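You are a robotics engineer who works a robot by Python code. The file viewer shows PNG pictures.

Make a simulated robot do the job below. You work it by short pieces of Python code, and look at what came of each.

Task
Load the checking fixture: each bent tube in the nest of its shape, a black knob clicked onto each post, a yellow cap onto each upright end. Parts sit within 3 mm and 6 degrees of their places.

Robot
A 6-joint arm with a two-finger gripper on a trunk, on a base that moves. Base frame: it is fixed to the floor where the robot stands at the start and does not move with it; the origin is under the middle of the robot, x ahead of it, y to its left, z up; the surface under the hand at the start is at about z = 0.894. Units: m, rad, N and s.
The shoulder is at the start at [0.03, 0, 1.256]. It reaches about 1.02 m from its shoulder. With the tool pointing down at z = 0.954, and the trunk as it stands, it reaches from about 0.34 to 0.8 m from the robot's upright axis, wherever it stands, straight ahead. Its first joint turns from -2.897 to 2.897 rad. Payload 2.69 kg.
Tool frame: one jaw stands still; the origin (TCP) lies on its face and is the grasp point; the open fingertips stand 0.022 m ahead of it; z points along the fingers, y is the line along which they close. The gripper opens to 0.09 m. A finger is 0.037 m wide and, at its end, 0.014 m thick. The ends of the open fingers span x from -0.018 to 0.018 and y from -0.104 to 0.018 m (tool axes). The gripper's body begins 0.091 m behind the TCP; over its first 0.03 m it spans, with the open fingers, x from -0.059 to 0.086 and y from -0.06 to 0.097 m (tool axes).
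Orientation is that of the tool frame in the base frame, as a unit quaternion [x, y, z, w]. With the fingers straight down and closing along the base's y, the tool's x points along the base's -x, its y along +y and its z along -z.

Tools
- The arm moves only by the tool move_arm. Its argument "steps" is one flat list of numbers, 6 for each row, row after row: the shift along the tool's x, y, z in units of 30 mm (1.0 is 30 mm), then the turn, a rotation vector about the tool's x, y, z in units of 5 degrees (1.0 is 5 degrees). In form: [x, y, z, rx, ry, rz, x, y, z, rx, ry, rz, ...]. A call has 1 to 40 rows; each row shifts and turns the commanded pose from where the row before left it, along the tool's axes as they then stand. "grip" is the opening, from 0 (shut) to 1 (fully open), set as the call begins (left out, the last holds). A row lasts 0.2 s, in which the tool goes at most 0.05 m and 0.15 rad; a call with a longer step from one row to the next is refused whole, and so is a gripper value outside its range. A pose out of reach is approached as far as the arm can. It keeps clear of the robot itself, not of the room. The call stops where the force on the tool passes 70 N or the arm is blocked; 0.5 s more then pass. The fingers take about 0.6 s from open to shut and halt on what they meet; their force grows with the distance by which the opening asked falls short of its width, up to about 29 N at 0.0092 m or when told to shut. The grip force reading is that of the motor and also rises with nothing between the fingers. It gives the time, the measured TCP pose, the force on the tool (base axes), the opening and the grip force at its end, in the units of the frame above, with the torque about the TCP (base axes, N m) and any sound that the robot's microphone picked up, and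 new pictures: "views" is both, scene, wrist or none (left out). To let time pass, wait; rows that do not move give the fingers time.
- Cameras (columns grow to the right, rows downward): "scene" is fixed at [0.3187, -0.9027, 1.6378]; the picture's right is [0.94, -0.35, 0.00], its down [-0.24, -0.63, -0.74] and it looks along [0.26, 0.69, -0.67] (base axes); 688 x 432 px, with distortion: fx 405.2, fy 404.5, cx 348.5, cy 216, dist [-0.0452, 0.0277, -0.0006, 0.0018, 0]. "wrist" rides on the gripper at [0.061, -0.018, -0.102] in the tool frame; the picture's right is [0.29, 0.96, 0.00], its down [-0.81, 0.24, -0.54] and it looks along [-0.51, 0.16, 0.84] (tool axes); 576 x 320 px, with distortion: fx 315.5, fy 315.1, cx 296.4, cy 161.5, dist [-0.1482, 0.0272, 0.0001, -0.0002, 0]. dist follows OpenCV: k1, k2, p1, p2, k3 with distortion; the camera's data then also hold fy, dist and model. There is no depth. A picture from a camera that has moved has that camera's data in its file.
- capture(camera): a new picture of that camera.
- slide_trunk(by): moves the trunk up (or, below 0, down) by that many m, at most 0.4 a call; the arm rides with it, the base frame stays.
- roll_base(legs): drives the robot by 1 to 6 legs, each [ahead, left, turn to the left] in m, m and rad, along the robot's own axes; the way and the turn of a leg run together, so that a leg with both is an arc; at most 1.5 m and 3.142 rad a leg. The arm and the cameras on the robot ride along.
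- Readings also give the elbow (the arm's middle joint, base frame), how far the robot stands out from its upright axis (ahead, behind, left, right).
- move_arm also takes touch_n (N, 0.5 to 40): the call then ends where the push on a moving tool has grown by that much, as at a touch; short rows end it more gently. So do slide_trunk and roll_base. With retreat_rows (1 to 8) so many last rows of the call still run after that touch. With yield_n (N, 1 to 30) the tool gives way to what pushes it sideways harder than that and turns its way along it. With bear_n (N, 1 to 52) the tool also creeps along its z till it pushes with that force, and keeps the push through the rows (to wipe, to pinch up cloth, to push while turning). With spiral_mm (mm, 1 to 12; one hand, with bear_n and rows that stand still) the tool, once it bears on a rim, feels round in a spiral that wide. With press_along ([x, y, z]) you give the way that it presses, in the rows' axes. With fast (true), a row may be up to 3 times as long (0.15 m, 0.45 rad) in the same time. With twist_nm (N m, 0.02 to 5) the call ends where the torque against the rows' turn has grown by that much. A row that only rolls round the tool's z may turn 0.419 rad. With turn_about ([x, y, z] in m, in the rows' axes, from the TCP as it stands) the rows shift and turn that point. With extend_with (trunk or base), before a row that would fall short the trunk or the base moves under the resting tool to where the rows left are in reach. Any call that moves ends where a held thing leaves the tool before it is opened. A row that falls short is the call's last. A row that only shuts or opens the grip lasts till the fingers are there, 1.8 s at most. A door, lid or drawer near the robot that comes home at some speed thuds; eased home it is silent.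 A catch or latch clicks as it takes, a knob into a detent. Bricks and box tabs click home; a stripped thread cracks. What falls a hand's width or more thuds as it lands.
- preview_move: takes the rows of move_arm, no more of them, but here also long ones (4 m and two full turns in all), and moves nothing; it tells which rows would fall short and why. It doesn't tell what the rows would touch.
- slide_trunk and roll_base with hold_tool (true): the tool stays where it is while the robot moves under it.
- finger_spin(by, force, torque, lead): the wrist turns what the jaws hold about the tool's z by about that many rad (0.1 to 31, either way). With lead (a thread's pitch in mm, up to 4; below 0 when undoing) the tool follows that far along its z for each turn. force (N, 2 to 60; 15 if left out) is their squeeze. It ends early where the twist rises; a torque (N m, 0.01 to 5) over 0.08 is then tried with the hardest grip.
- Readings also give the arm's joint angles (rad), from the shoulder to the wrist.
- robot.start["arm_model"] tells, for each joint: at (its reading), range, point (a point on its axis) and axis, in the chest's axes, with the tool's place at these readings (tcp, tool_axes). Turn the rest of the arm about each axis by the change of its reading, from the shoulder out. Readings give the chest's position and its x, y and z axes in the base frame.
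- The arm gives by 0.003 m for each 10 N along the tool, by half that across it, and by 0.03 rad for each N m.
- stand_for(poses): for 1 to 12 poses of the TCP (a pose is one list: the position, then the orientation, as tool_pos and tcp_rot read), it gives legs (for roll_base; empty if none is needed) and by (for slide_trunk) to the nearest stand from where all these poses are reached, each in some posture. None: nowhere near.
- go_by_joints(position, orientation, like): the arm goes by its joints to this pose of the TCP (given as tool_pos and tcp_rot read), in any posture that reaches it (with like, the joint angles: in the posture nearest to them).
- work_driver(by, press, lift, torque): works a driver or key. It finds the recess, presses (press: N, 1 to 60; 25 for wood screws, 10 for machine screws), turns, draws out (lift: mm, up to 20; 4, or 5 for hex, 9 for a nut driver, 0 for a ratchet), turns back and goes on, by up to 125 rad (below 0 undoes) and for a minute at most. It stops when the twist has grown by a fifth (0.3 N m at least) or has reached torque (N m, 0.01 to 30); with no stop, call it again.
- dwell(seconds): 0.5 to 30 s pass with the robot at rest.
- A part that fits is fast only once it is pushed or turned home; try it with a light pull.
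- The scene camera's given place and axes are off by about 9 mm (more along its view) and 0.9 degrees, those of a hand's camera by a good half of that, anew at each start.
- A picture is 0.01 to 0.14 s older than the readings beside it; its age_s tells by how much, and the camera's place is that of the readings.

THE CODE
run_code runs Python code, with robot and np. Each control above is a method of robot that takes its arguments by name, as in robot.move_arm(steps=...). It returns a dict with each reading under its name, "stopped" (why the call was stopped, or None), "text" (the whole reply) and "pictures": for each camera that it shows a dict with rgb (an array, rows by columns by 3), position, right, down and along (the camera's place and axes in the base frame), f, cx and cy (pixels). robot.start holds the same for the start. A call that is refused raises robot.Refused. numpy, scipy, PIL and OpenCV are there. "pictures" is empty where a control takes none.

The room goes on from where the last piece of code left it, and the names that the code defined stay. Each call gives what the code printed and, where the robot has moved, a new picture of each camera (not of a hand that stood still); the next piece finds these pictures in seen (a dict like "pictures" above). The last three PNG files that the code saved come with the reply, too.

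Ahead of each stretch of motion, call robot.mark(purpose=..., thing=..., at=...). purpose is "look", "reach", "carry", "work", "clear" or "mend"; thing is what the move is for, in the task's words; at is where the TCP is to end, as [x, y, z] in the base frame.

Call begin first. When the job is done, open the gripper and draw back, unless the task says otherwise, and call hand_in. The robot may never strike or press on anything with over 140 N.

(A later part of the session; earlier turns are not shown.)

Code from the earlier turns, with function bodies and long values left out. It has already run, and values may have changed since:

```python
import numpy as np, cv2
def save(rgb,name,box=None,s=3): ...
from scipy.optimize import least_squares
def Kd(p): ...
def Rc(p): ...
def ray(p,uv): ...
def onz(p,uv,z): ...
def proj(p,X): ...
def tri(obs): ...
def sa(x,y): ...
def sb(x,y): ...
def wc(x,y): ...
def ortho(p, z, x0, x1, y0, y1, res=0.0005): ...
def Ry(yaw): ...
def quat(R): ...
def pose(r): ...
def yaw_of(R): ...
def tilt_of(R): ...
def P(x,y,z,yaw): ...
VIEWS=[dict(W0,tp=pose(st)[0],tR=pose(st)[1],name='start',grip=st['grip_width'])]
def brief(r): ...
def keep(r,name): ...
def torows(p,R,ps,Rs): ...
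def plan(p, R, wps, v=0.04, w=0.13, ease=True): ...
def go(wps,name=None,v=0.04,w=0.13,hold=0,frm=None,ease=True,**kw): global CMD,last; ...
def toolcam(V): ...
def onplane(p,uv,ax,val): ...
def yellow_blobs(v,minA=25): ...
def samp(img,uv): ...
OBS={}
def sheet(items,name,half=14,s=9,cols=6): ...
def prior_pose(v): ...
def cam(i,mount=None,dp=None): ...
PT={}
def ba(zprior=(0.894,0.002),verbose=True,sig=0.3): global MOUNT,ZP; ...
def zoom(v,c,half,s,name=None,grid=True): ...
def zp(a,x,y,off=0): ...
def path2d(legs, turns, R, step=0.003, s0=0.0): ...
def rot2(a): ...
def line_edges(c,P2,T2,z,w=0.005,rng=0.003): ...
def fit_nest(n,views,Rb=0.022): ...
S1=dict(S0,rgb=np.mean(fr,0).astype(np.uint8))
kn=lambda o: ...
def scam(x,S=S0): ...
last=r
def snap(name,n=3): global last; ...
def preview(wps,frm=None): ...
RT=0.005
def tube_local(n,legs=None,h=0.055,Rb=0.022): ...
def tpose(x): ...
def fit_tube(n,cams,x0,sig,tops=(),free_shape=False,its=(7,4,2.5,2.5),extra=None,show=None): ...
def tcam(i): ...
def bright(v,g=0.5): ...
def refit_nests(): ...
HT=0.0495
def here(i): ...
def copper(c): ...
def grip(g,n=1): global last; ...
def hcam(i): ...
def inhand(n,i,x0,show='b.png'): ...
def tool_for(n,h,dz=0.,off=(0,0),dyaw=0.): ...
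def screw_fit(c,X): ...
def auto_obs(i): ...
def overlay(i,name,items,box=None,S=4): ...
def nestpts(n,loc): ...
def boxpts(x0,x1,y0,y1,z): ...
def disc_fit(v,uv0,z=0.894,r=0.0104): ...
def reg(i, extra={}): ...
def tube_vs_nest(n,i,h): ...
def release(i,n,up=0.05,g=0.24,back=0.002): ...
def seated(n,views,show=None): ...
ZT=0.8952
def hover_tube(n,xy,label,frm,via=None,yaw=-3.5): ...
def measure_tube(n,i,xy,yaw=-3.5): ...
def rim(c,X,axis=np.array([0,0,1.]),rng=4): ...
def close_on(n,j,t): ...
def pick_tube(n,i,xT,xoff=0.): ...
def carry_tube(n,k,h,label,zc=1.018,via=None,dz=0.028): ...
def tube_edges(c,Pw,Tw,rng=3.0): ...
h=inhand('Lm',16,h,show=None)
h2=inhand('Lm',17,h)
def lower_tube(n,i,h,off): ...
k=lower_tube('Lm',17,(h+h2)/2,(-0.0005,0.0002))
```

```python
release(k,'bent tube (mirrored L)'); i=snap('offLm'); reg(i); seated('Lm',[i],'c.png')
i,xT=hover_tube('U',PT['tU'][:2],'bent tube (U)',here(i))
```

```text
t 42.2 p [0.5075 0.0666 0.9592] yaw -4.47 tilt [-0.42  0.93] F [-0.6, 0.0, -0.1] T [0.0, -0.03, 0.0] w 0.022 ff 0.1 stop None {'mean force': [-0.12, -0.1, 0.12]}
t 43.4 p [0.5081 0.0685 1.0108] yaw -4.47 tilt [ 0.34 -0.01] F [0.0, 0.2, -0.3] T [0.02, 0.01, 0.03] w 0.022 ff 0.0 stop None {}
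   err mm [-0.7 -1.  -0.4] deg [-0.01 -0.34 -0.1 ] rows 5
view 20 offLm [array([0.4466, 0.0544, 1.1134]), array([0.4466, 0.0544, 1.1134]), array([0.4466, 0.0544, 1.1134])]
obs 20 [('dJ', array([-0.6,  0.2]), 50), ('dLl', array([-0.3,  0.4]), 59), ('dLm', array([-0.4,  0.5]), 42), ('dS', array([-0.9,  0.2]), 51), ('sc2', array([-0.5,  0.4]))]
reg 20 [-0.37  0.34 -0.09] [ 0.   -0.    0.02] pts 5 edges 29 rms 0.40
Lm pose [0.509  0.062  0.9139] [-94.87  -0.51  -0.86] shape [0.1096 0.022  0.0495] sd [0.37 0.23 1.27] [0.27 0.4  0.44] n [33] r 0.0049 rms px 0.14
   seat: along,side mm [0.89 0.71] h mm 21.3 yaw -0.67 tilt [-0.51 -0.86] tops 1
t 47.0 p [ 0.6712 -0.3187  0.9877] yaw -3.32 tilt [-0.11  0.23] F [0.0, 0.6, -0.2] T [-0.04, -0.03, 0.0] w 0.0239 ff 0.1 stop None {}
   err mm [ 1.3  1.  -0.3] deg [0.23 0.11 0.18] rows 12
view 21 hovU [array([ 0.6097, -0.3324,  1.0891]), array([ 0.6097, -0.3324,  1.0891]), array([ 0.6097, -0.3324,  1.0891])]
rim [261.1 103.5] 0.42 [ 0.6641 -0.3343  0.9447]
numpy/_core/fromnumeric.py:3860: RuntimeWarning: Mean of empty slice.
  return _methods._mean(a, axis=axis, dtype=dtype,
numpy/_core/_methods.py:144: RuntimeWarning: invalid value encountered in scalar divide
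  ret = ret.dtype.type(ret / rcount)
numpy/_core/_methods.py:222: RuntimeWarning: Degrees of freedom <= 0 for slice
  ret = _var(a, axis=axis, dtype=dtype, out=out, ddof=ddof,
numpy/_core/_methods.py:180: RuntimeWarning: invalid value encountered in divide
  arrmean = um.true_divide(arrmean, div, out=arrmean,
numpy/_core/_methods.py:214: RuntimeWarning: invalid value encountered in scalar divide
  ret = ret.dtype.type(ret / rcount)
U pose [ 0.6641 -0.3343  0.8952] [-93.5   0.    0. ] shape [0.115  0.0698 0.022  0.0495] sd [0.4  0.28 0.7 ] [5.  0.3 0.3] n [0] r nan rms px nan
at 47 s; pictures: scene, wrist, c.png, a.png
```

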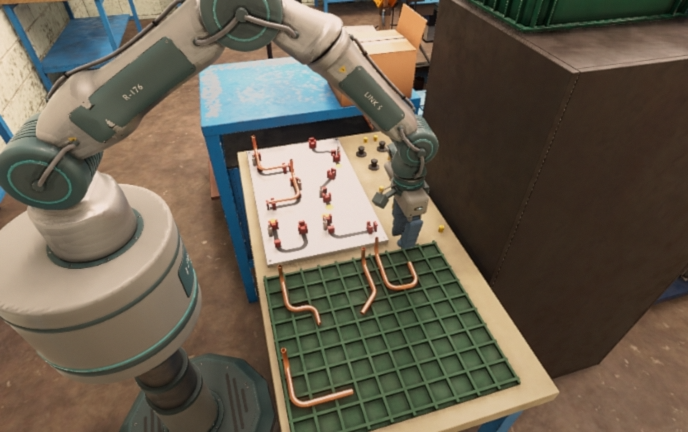

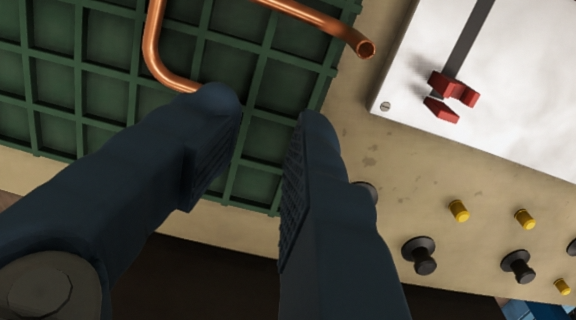

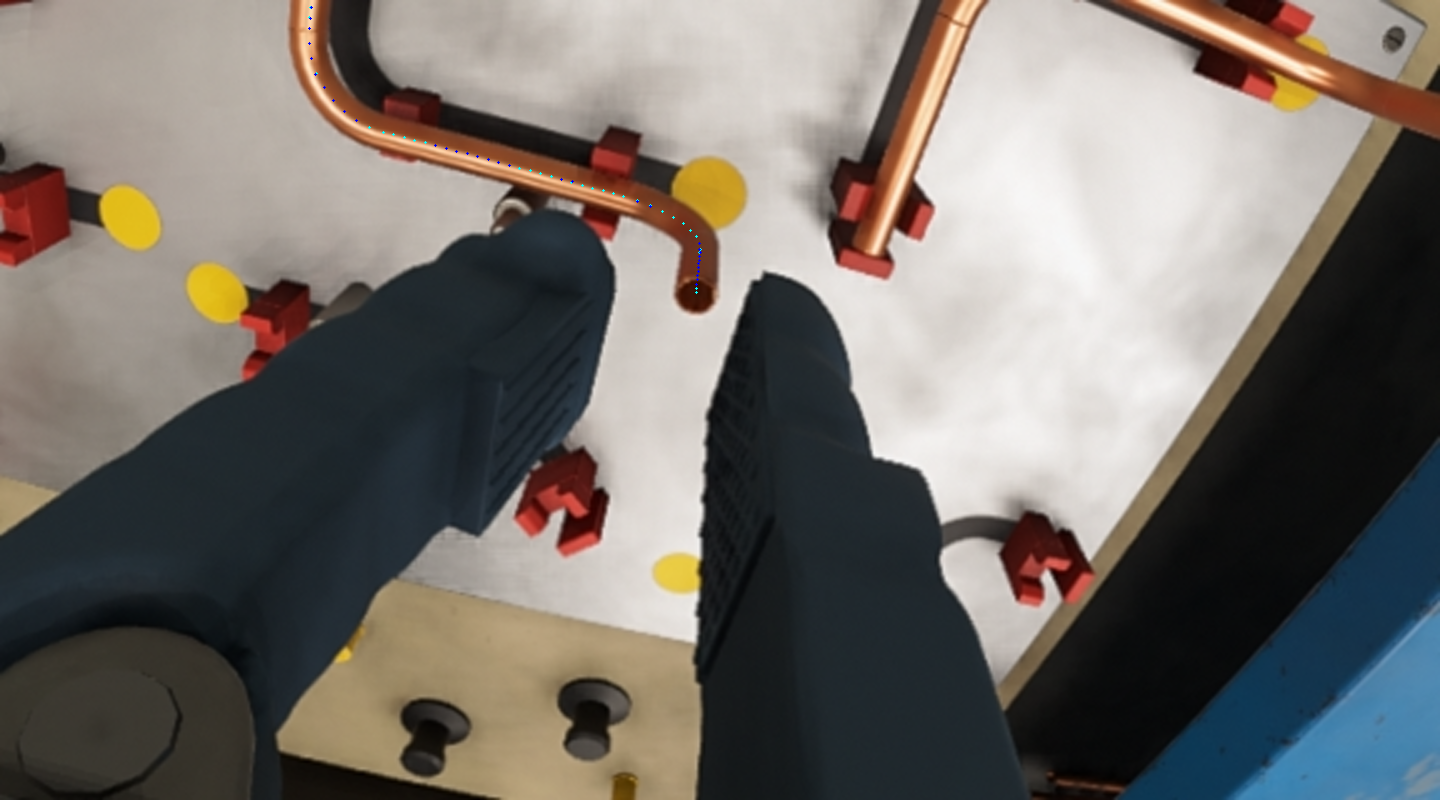

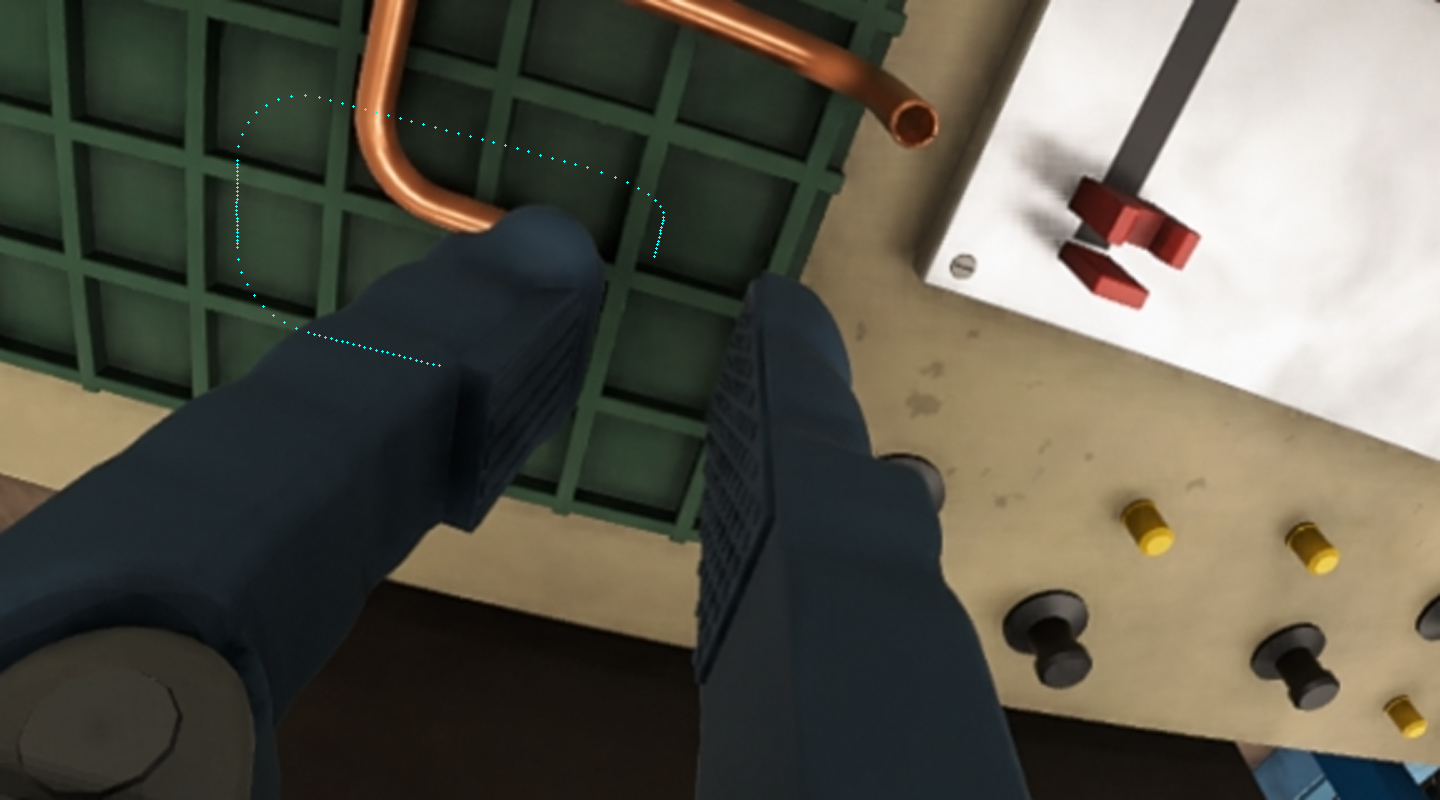

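```python
print(last['text'])
reg(21)
X=onz(cam(21),wc(914,123),ZT+HT); print(X)
c=cam(21); uv,sc=rim(c,X,rng=4); print(uv,sc)
for yw in(-93,-88,-98):
    xT=fit_tube('U',[c],[X[0],X[1],ZT,yw,0,0],[.005,.005,.002,8,1.5,1.5],tops=[(c,uv)],show='a.png',its=(14,9,6,4,2.5,2.5))
def scene(n=3):
    return np.round(np.mean([robot.capture(camera='scene')['pictures']['scene']['rgb'] for _ in range(n)],0)).astype(np.uint8)
sn=scene(); save(sn,'b.png',(235,125,535,432),4)
d=np.abs(sn.astype(int)-S1['rgb'].astype(int)).max(2); save(np.clip(d*3,0,255).astype(np.uint8),'c.png',(235,125,535,432),3)
```

```text
t: 47.0
tool_pos: [0.6712, -0.3187, 0.9877]
tcp_rot: [0.029, 1.0, 0.002, -0.001]
contact_force: [0.0, 0.6, -0.2]
wrist_torque: [-0.04, -0.03, 0.0]
grip_width: 0.0239
finger_force: 0.1
joint angles: [0.169, 0.894, 0.0, 1.515, 0.007, 0.733, -0.113]
elbow: [0.3912, -0.2709, 1.4803]
joints allow a turn about the tool's z of: [2.967, -2.793]
trunk travel left (down, up): [-0.325, 0.215]
robot x, y, heading: [0.0252, -0.2142, 0.005]
stands out: [0.726, 0.27, 0.27, 0.27]
chest position: [0.0298, -0.2165, 1.2556]
chest axes: [[1.0, 0.0019, -0.0038], [-0.0019, 1.0, 0.0005], [0.0038, -0.0005, 1.0]]
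obs 21 [('sc4', array([-1.4,  0.1]))]
reg 21 [-0.27  0.77  0.04] [0.01 0.   0.01] pts 1 edges 17 rms 0.16
[ 0.6248 -0.2906  0.9447]
[365.5  49.8] 0.7791616611641712
U pose [ 0.6251 -0.2905  0.8953] [-98.21  -0.24  -0.14] shape [0.115  0.0698 0.022  0.0495] sd [0.2  0.18 1.62] [0.19 0.72 0.25] n [39] r 0.0048 rms px 0.09
U pose [ 0.6217 -0.2949  0.8962] [-86.25  -4.84  -4.31] shape [0.115  0.0698 0.022  0.0495] sd [0.41 0.33 2.34] [0.54 1.05 0.53] n [23] r 0.0048 rms px 1.05
U pose [ 0.6251 -0.2905  0.8952] [-98.21  -0.24  -0.14] shape [0.115  0.0698 0.022  0.0495] sd [0.2  0.18 1.62] [0.19 0.72 0.25] n [39] r 0.0048 rms px 0.09
at 47 s; pictures: a.png, b.png, c.png
```

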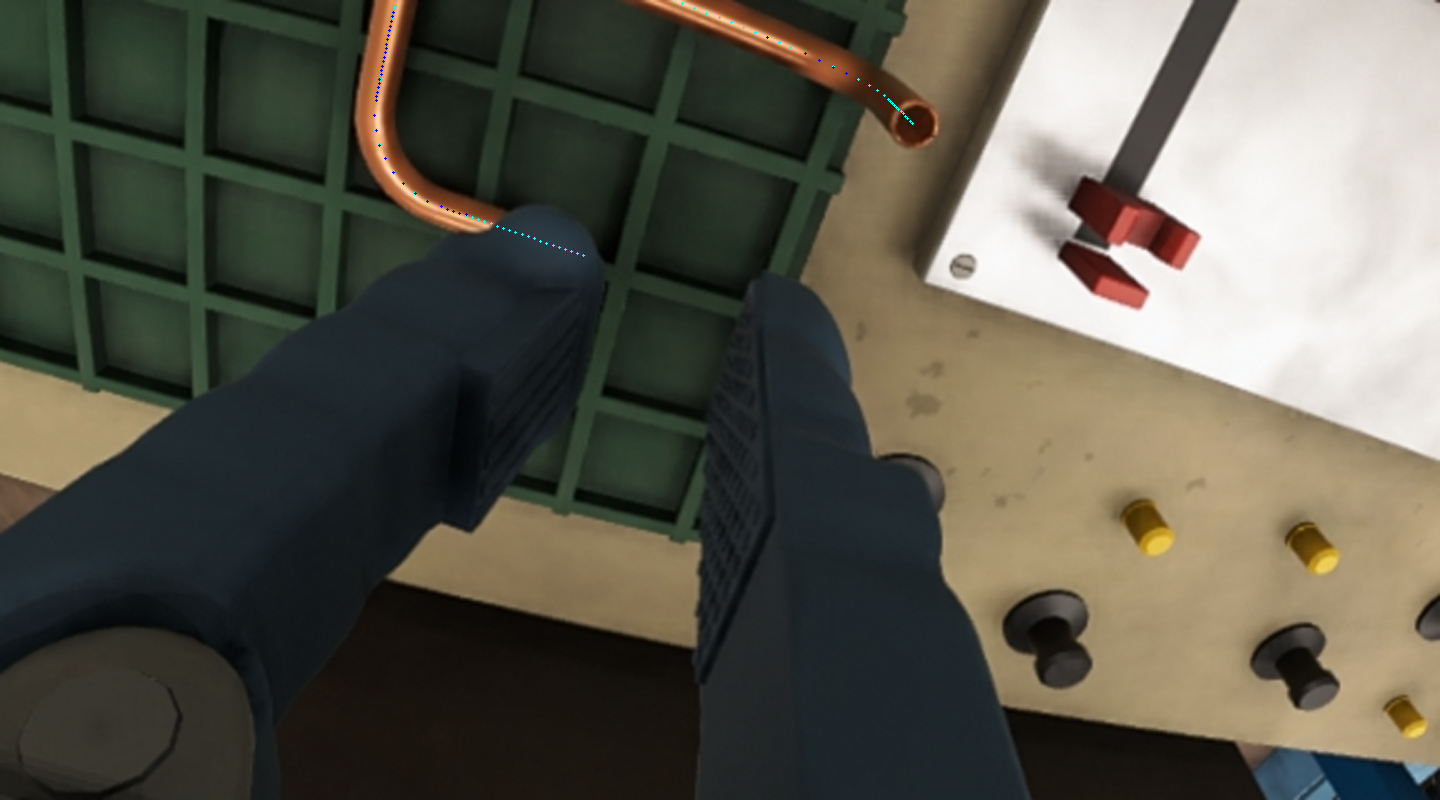

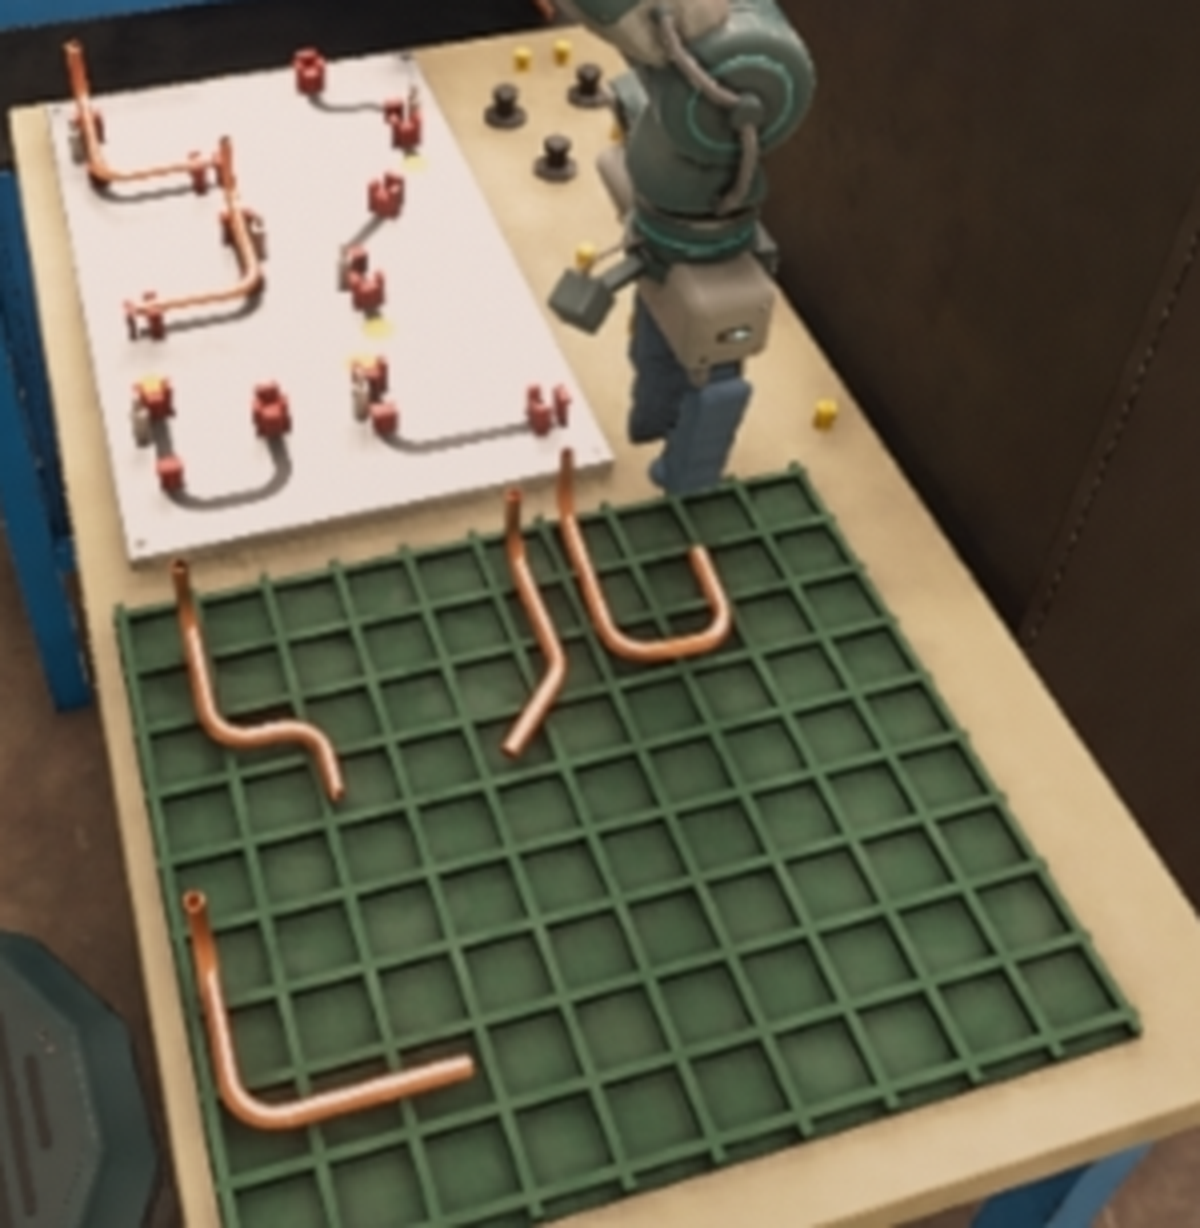

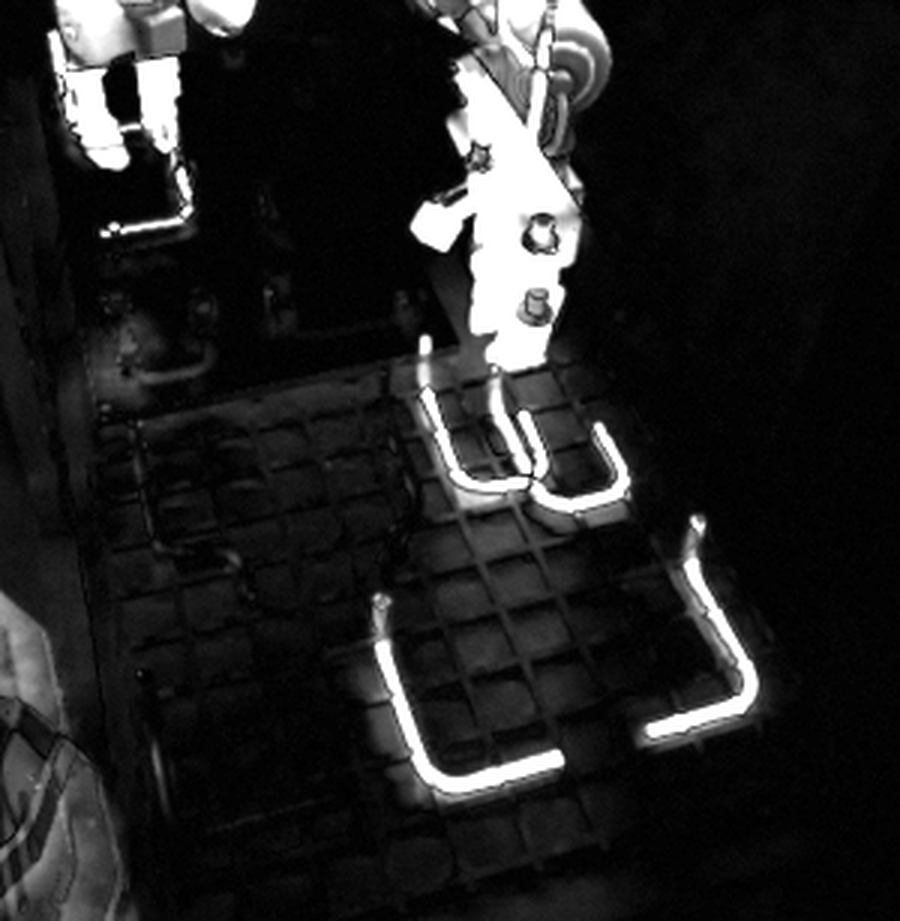

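```python
R=Ry(xT[3]+90); g=np.r_[xT[:2],0.988]+R[:,1]*0.008
robot.mark(purpose='reach',thing='bent tube (U)',at=[g[0],g[1]-0.0024,0.941])
go([(g,R)],frm=here(21),v=0.025,hold=1); i=snap('hovU2'); reg(i); x2=measure_tube('U',i,xT[:2],xT[3]+90)
assert np.linalg.norm(x2[:2]-xT[:2])<0.003 and abs(x2[3]-xT[3])<1.5
k,h=pick_tube('U',i,x2)
```

```text
t 48.3 p [ 0.6259 -0.2832  0.987 ] yaw -8.15 tilt [-0.01 -0.11] F [0.4, -0.1, 0.5] T [-0.02, -0.02, -0.03] w 0.0239 ff 0.0 stop None {}
   err mm [-0.3 -0.6 -1. ] deg [-0.11  0.01  0.06] rows 5
view 22 hovU2 [array([ 0.5645, -0.2922,  1.0908]), array([ 0.5645, -0.2922,  1.0908]), array([ 0.5645, -0.2922,  1.0908])]
obs 22 [('dJ', array([-0.1, -0. ]), 48), ('dLl', array([0.1, 0.2]), 40)]
reg 22 [-0.07 -0.46  0.27] [ 0.02  0.01 -0.  ] pts 2 edges 25 rms 0.14
rim [277.1 117.8] 0.54 [ 0.6253 -0.2905  0.9447]
U pose [ 0.6249 -0.2904  0.8952] [-98.2    0.04  -0.39] shape [0.115  0.0698 0.022  0.0495] sd [0.23 0.15 0.56] [0.13 0.18 0.2 ] n [67] r 0.0048 rms px 0.16
t 49.8 p [ 0.6247 -0.2853  0.9404] yaw -8.26 tilt [0.02 0.34] F [-0.6, -0.8, 0.0] T [-0.02, -0.02, 0.0] w 0.0239 ff 0.0 stop None {}
   err mm [-1.  -0.4 -0.3] deg [ 0.34 -0.02 -0.07] rows 6
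view 23 atU [array([ 0.5619, -0.2953,  1.0424]), array([ 0.5619, -0.2953,  1.0424]), array([ 0.5619, -0.2953,  1.0424])]
U pose [ 0.6247 -0.2906  0.8952] [-98.15   0.07  -0.13] shape [0.115  0.0698 0.022  0.0495] sd [0.29 0.15 0.53] [0.15 0.2  0.23] n [58] r 0.0047 rms px 0.32
tube in hand frame [ 0.0008 -0.0054 -0.0449]
t 50.6 p [ 0.6248 -0.2854  0.94  ] yaw -8.15 tilt [-0.08  0.47] F [-0.1, 0.0, 0.3] T [0.03, 0.01, 0.01] w 0.0082 ff 28.5 stop None {'mean force': [0.15, 0.11, 0.14]}
view 24 grU [array([ 0.5621, -0.2955,  1.042 ]), array([ 0.5621, -0.2955,  1.042 ]), array([ 0.5621, -0.2955,  1.042 ])]
U pose [ 0.0007 -0.0048 -0.0445] [-89.99  -0.46  -0.42] shape [0.115  0.0698 0.022  0.0495] sd [0.37 0.14 0.64] [0.18 0.24 0.25] n [55] r 0.0047 rms px 0.21
   rim [277.  171.4] 0.26 pinch pt [ 0.0009 -0.0046 -0.0195] top [ 0.0011 -0.0044  0.005 ]
at 51 s; pictures: scene, wrist, a.png, b.png
```

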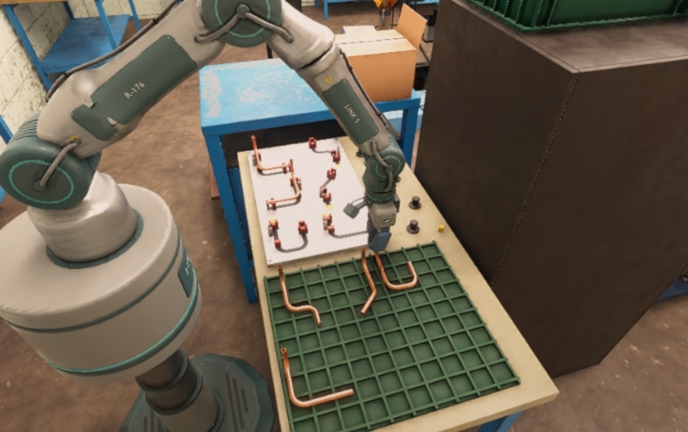

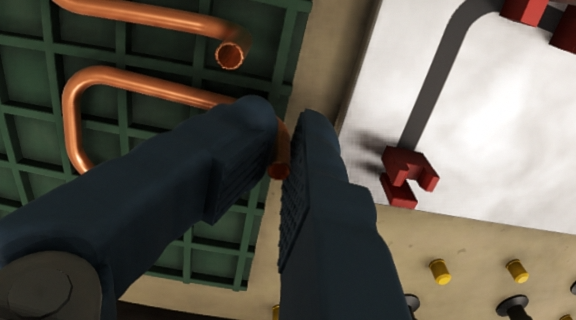

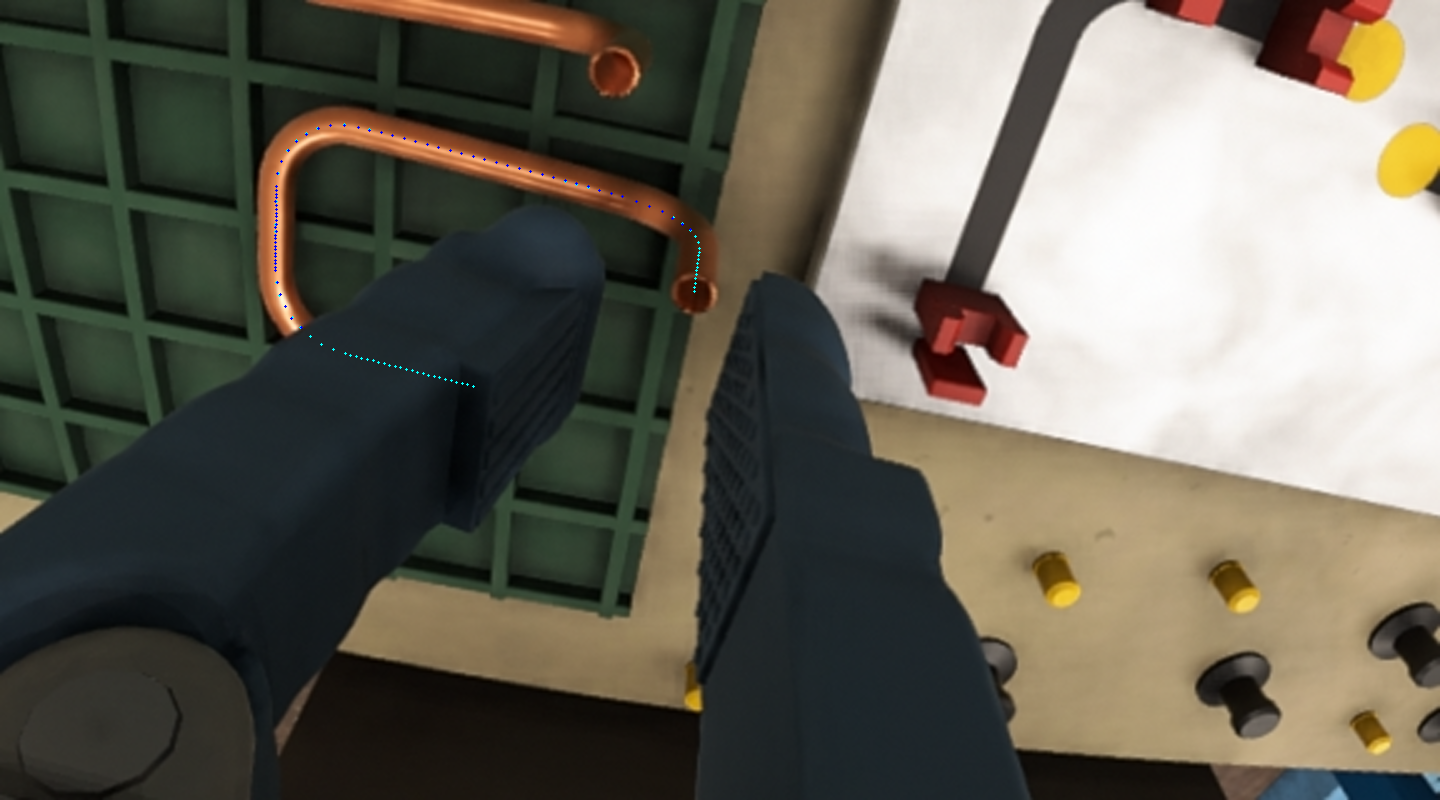

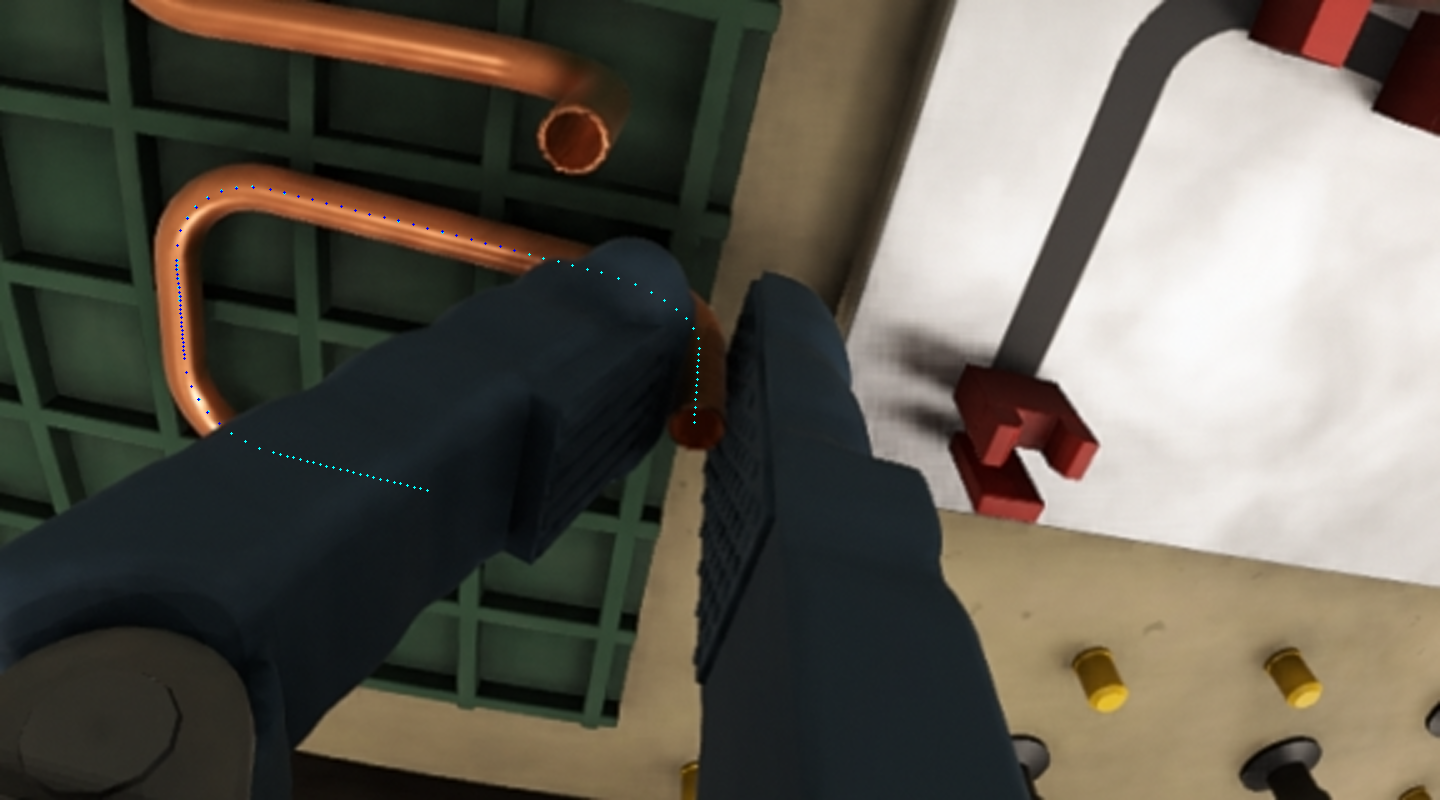

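```python
def carry_tube(n,k,h,label,zc=1.018,via=None,dz=0.028,v=0.045):
    p0,R_=here(k); p,R=tool_for(n,h,dz); robot.mark(purpose='carry',thing=label,at=list(tool_for(n,h,0)[0]))
    u=(p-p0)[:2]; u/=np.linalg.norm(u)
    w=[(p0+[0,0,0.06],R_),(np.r_[p0[:2]+u*0.03,zc],R_)]+(via or [])+[(np.r_[p[:2]-u*0.035,zc],R),(p,R)]
    go(w,frm=(p0,R_),v=v,hold=1); i=snap('ov'+n); reg(i); h2=inhand(n,i,h); tube_vs_nest(n,i,h2); return i,h2
i,h2=carry_tube('U',k,h,'bent tube (U)',v=0.04)
```

```text
t 54.2 p [ 0.4113 -0.0907  0.9858] yaw -4.13 tilt [0.35 0.22] F [0.2, -0.2, -0.4] T [0.06, 0.01, 0.04] w 0.0082 ff 29.4 stop None {}
   err mm [ 0.7  0.  -0.4] deg [-0.21  0.1   0.14] rows 12
view 25 ovU [array([ 0.3492, -0.1036,  1.0881]), array([ 0.3492, -0.1036,  1.0881]), array([ 0.3492, -0.1036,  1.0881])]
obs 25 [('dJ', array([ 0.6, -0.6]), 42), ('dLl', array([ 1. , -0.5]), 44), ('dLm', array([ 0.8, -0.6]), 48), ('dU', array([ 0.9, -0.7]), 59)]
reg 25 [ 0.45 -0.54  0.31] [ 0.02 -0.01  0.01] pts 4 edges 124 rms 0.22
U pose [ 0.0006 -0.0046 -0.0444] [-89.92  -0.23  -0.5 ] shape [0.115  0.0698 0.022  0.0495] sd [0.38 0.23 0.62] [0.2  0.33 0.36] n [20] r 0.0047 rms px 0.11
   rim [277.  171.4] 0.72 pinch pt [ 0.0008 -0.0045 -0.0194] top [ 0.001  -0.0044  0.0051]
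tube vs nest: along,side mm [-0.3   1.22] dz mm 28.1 yaw 0.23 pitch,roll [-0.   -0.15]
at 54 s; pictures: scene, wrist, b.png
```

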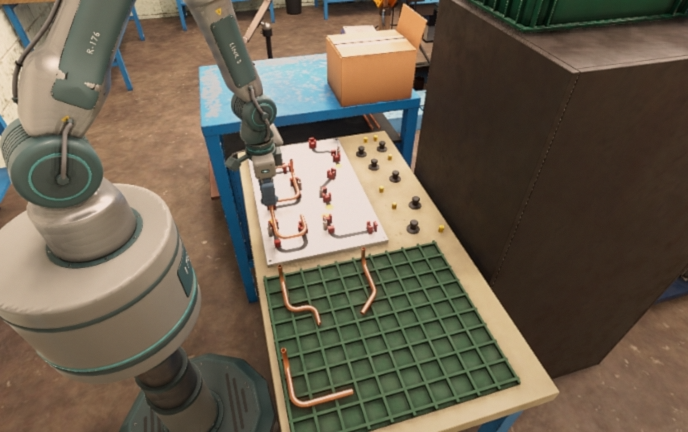

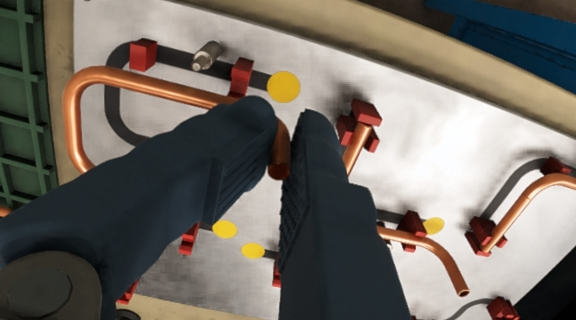

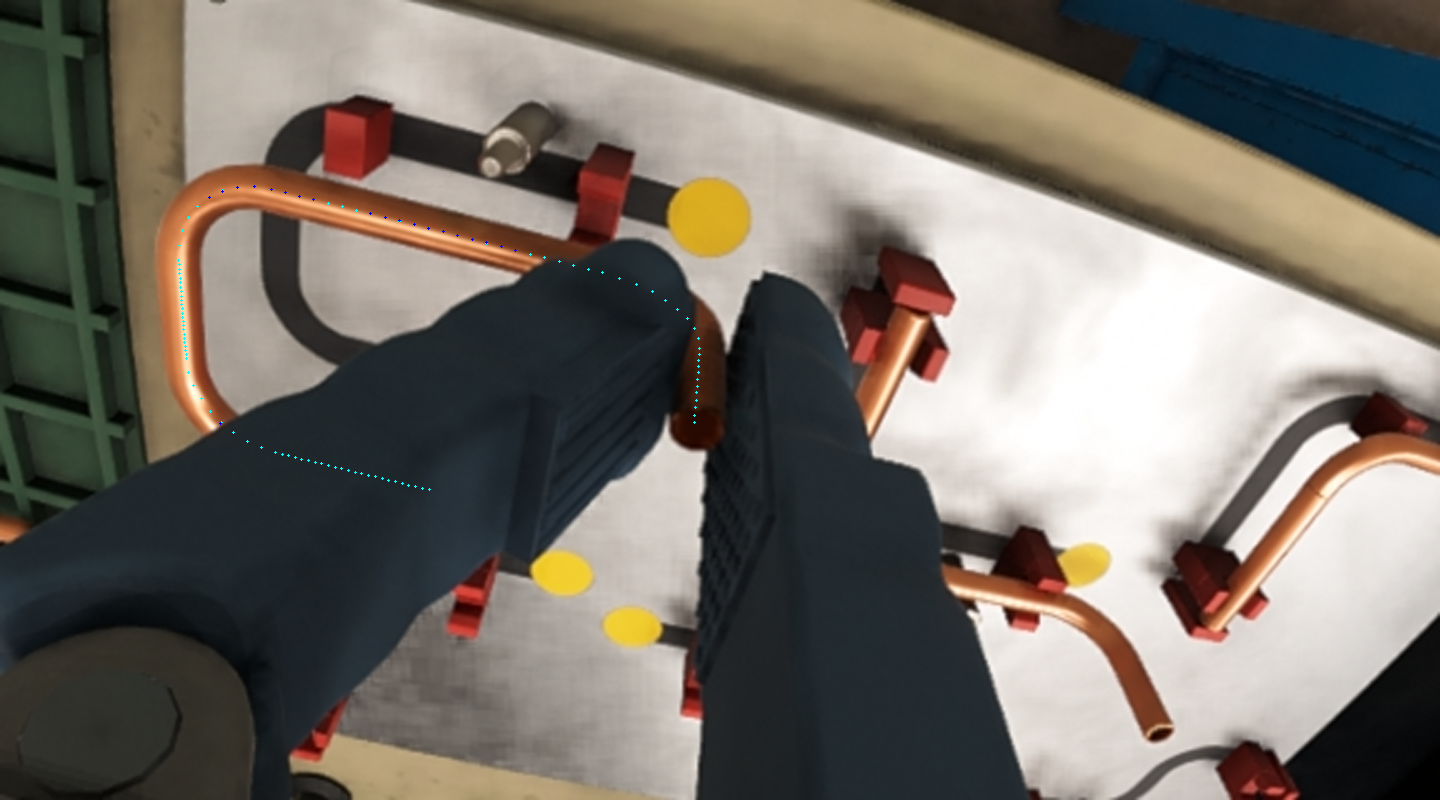

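```python
OBS[(25,'pU')]=np.array(wc(490,167))
k=lower_tube('U',25,(h+h2)/2,(-0.0004,0.0))
```

```text
t 55.1 p [ 0.4107 -0.0903  0.9722] yaw -4.70 tilt [0.81 0.08] F [1.4, 0.0, -0.7] T [0.02, 0.01, 0.02] w 0.0082 ff 29.2 stop None {}
   err mm [ 0.   0.  -0.4] deg [-0.22 -0.32 -0.4 ] rows 4
view 26 nearU [array([ 0.3476, -0.1024,  1.0727]), array([ 0.3476, -0.1024,  1.0727]), array([ 0.3476, -0.1024,  1.0727])]
obs 26 [('dJ', array([ 0.1, -0.4]), 39), ('dLl', array([ 0.6, -0.3]), 48), ('dLm', array([-0.4, -0.2]), 46), ('dU', array([0.3, 0.3]), 49)]
reg 26 [-0.44 -0.23  1.05] [-0.01  0.06  0.04] pts 4 edges 99 rms 0.19
tube vs nest: along,side mm [-0.62 -0.03] dz mm 14.5 yaw -0.37 pitch,roll [-0.26  0.28]
t 57.0 p [ 0.4111 -0.0905  0.961 ] yaw -4.24 tilt [0.35 0.22] F [0.6, -0.2, 2.1] T [-0.03, -0.02, -0.01] w 0.0082 ff 29.0 stop stopped in row 7: the force on the tool changed by as much as was asked; the commanded pose now lies on the row's line, as far along as the tool got {}
   err mm [ 0.4 -0.2  4.9] deg [-0.09  0.14  0.06] rows 7
view 27 inU [array([ 0.347 , -0.1049,  1.0618]), array([ 0.347 , -0.1049,  1.0618]), array([ 0.347 , -0.1049,  1.0618])]
obs 27 [('dJ', array([-0.8,  0.5]), 47), ('dLl', array([-0.5,  0.5]), 45), ('dLm', array([-0.3,  0.5]), 45), ('dU', array([-0.6,  0.3]), 40)]
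reg 27 [-0.16  0.28 -0.19] [0.03 0.08 0.05] pts 4 edges 49 rms 0.25
U pose [ 0.0006 -0.0045 -0.0442] [-90.05  -0.21  -0.2 ] shape [0.115  0.0698 0.022  0.0495] sd [0.38 0.14 0.62] [0.21 0.23 0.27] n [48] r 0.0047 rms px 0.31
   rim [277.2 171.4] 0.69 pinch pt [ 0.0007 -0.0044 -0.0192] top [ 0.0008 -0.0044  0.0053]
tube vs nest: along,side mm [-0.41 -0.65] dz mm 2.2 yaw 0.04 pitch,roll [0.02 0.06]
at 57 s; pictures: scene, wrist, a.png
```

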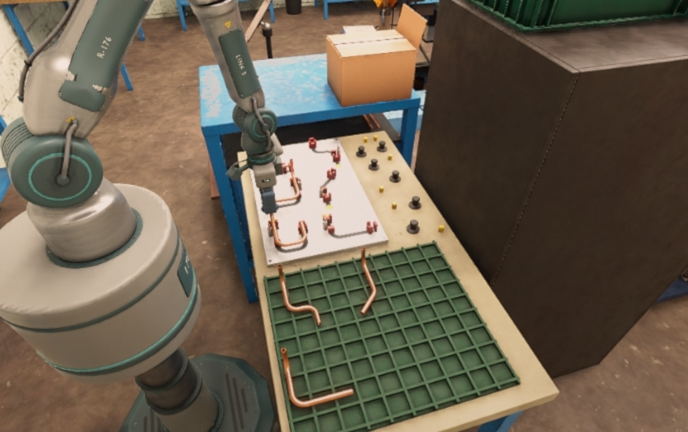

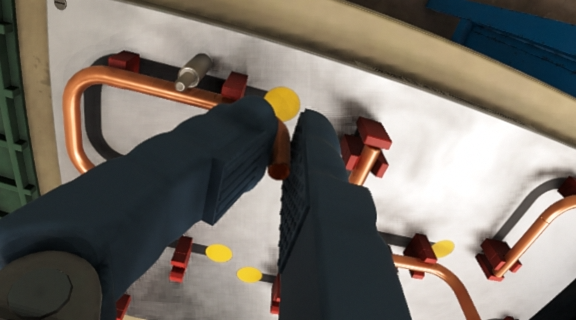

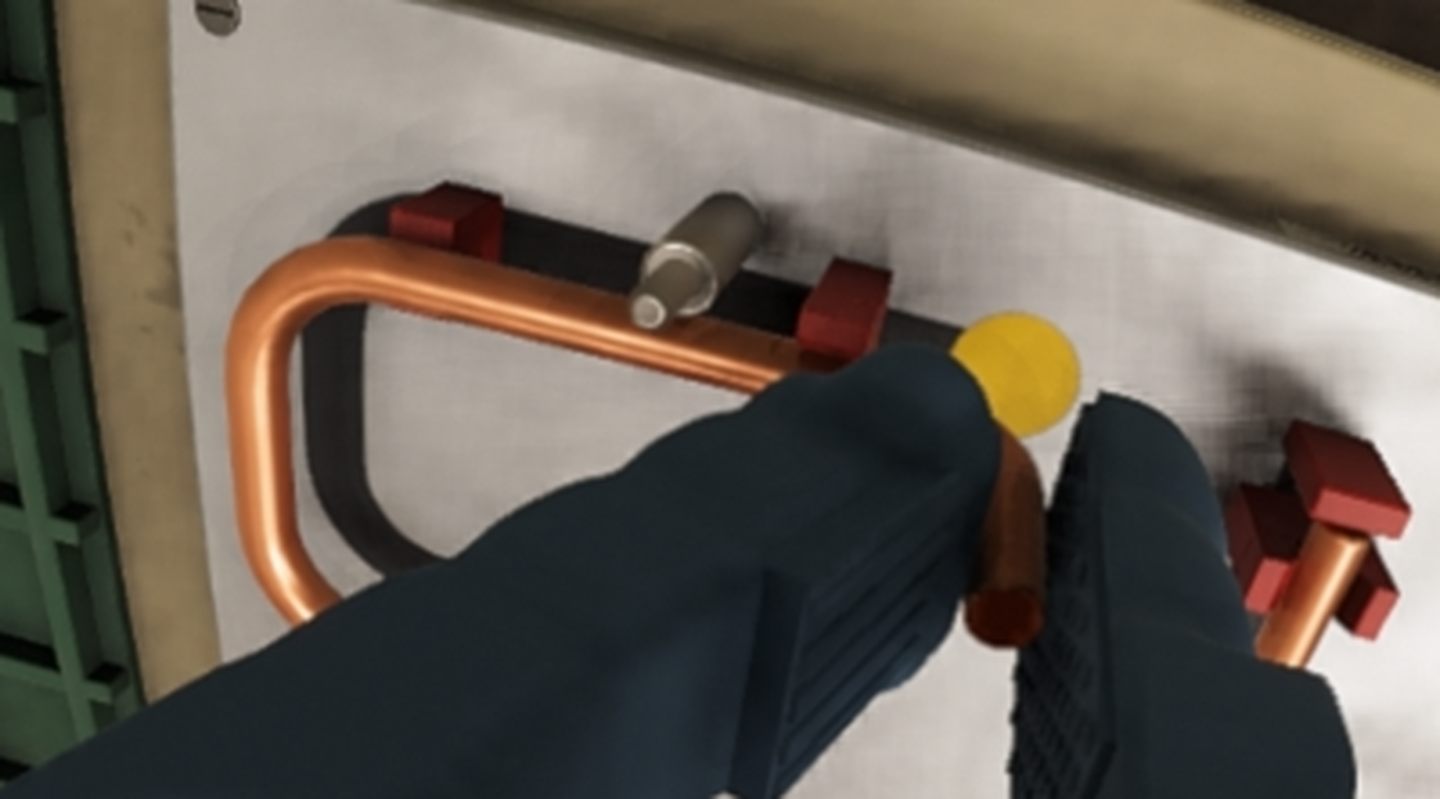

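```python
release(k,'bent tube (U)'); i=snap('offU'); reg(i); seated('U',[i],'c.png')
# scene camera refined with the tube tops measured by the wrist camera
prs=[(PT['dS'],sa(650,273)),(PT['dJ'],sa(595,520)),(PT['sc1'],sa(638,117)),(PT['sc2'],sa(115,196)),(PT['sc3'],sa(241,846)),(PT['sc4'],sa(923,708)),(PT['tLs'],sb(505,430)),(PT['tU'],sb(678,67)),(PT['tJ'],sb(511,87)),(np.array([0.7336,-0.5153,0.9447]),sb(980,313)),(PT['k6'],sa(1104,615)),(PT['k5'],sa(1115,472))]
s=least_squares(lambda x:np.r_[((proj(scam(x),[a for a,_ in prs])-np.array([b for _,b in prs]))/0.3).ravel(),x/np.array([.009]*3+[.015]*3)],np.zeros(6),x_scale=1e-3)
SX=s.x;SC=scam(SX);print((s.fun[:-6]*.3).round(1))
tLl=onz(SC,sb(152,543),0.9447); tS=onz(cam(4),wc(304,107),0.9447); print(tLl,tS)
i,xT=hover_tube('Ll',tLl[:2],'bent tube (long L)',here(i))
```

```text
t 57.8 p [ 0.4111 -0.0908  0.9606] yaw -4.24 tilt [0.48 0.56] F [0.0, -0.4, 0.7] T [0.03, -0.03, 0.0] w 0.022 ff 0.0 stop None {'mean force': [-0.03, 0.05, 0.77]}
t 59.1 p [ 0.4083 -0.0895  1.0085] yaw -4.13 tilt [0.35 0.1 ] F [-0.3, 0.0, -0.4] T [-0.04, 0.01, -0.01] w 0.022 ff 0.1 stop None {}
   err mm [-2.  -1.2 -1.6] deg [ 0.1  -0.35  0.04] rows 5
view 28 offU [array([ 0.3483, -0.1037,  1.1108]), array([ 0.3483, -0.1037,  1.1108]), array([ 0.3483, -0.1037,  1.1108])]
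obs 28 [('dJ', array([-0.7, -0.4]), 40), ('dLl', array([-0.5, -0.3]), 47), ('dLm', array([-0.6, -0.4]), 44), ('dU', array([-0.6, -0.4]), 41)]
reg 28 [0.06 0.44 0.63] [0.04 0.06 0.06] pts 4 edges 103 rms 0.22
U pose [ 0.4109 -0.0953  0.9154] [-94.05   0.16  -0.33] shape [0.115  0.0698 0.022  0.0495] sd [0.47 0.21 1.13] [0.23 0.37 0.31] n [61] r 0.0049 rms px 0.22
   seat: along,side mm [ 0.16 -0.4 ] h mm 22.7 yaw 0.21 tilt [ 0.16 -0.33] tops 1
[ 0.3  0.4  0.3  0.7 -0.5 -0.2 -0.2 -0.5 -0.   0.1  0.3 -0.2 -0.2  0.1  0.  -0.2 -0.3 -0.1 -0.1 -0.5  0.2  0.4  0.2  0.1]
[ 0.3468 -0.4975  0.9447] [ 0.3881 -0.2963  0.9447]
t 62.2 p [ 0.347  -0.4884  0.9851] yaw -3.67 tilt [-0.34  0.24] F [-0.1, -0.7, 0.2] T [0.0, 0.0, 0.02] w 0.0241 ff 0.1 stop None {}
   err mm [ 0.2  1.1 -2.9] deg [ 0.24  0.34 -0.17] rows 11
view 29 hovLl [array([ 0.2851, -0.503 ,  1.0889]), array([ 0.2851, -0.503 ,  1.0889]), array([ 0.2851, -0.503 ,  1.0889])]
rim [272. 120.] 0.15 [ 0.3466 -0.4973  0.9447]
Ll pose [ 0.3472 -0.4975  0.8945] [-94.32  -0.13   0.32] shape [0.0879 0.022  0.0495] sd [0.3  0.14 0.71] [0.19 0.22 0.22] n [57] r 0.0049 rms px 0.18
at 62 s; pictures: scene, wrist, c.png, a.png
```

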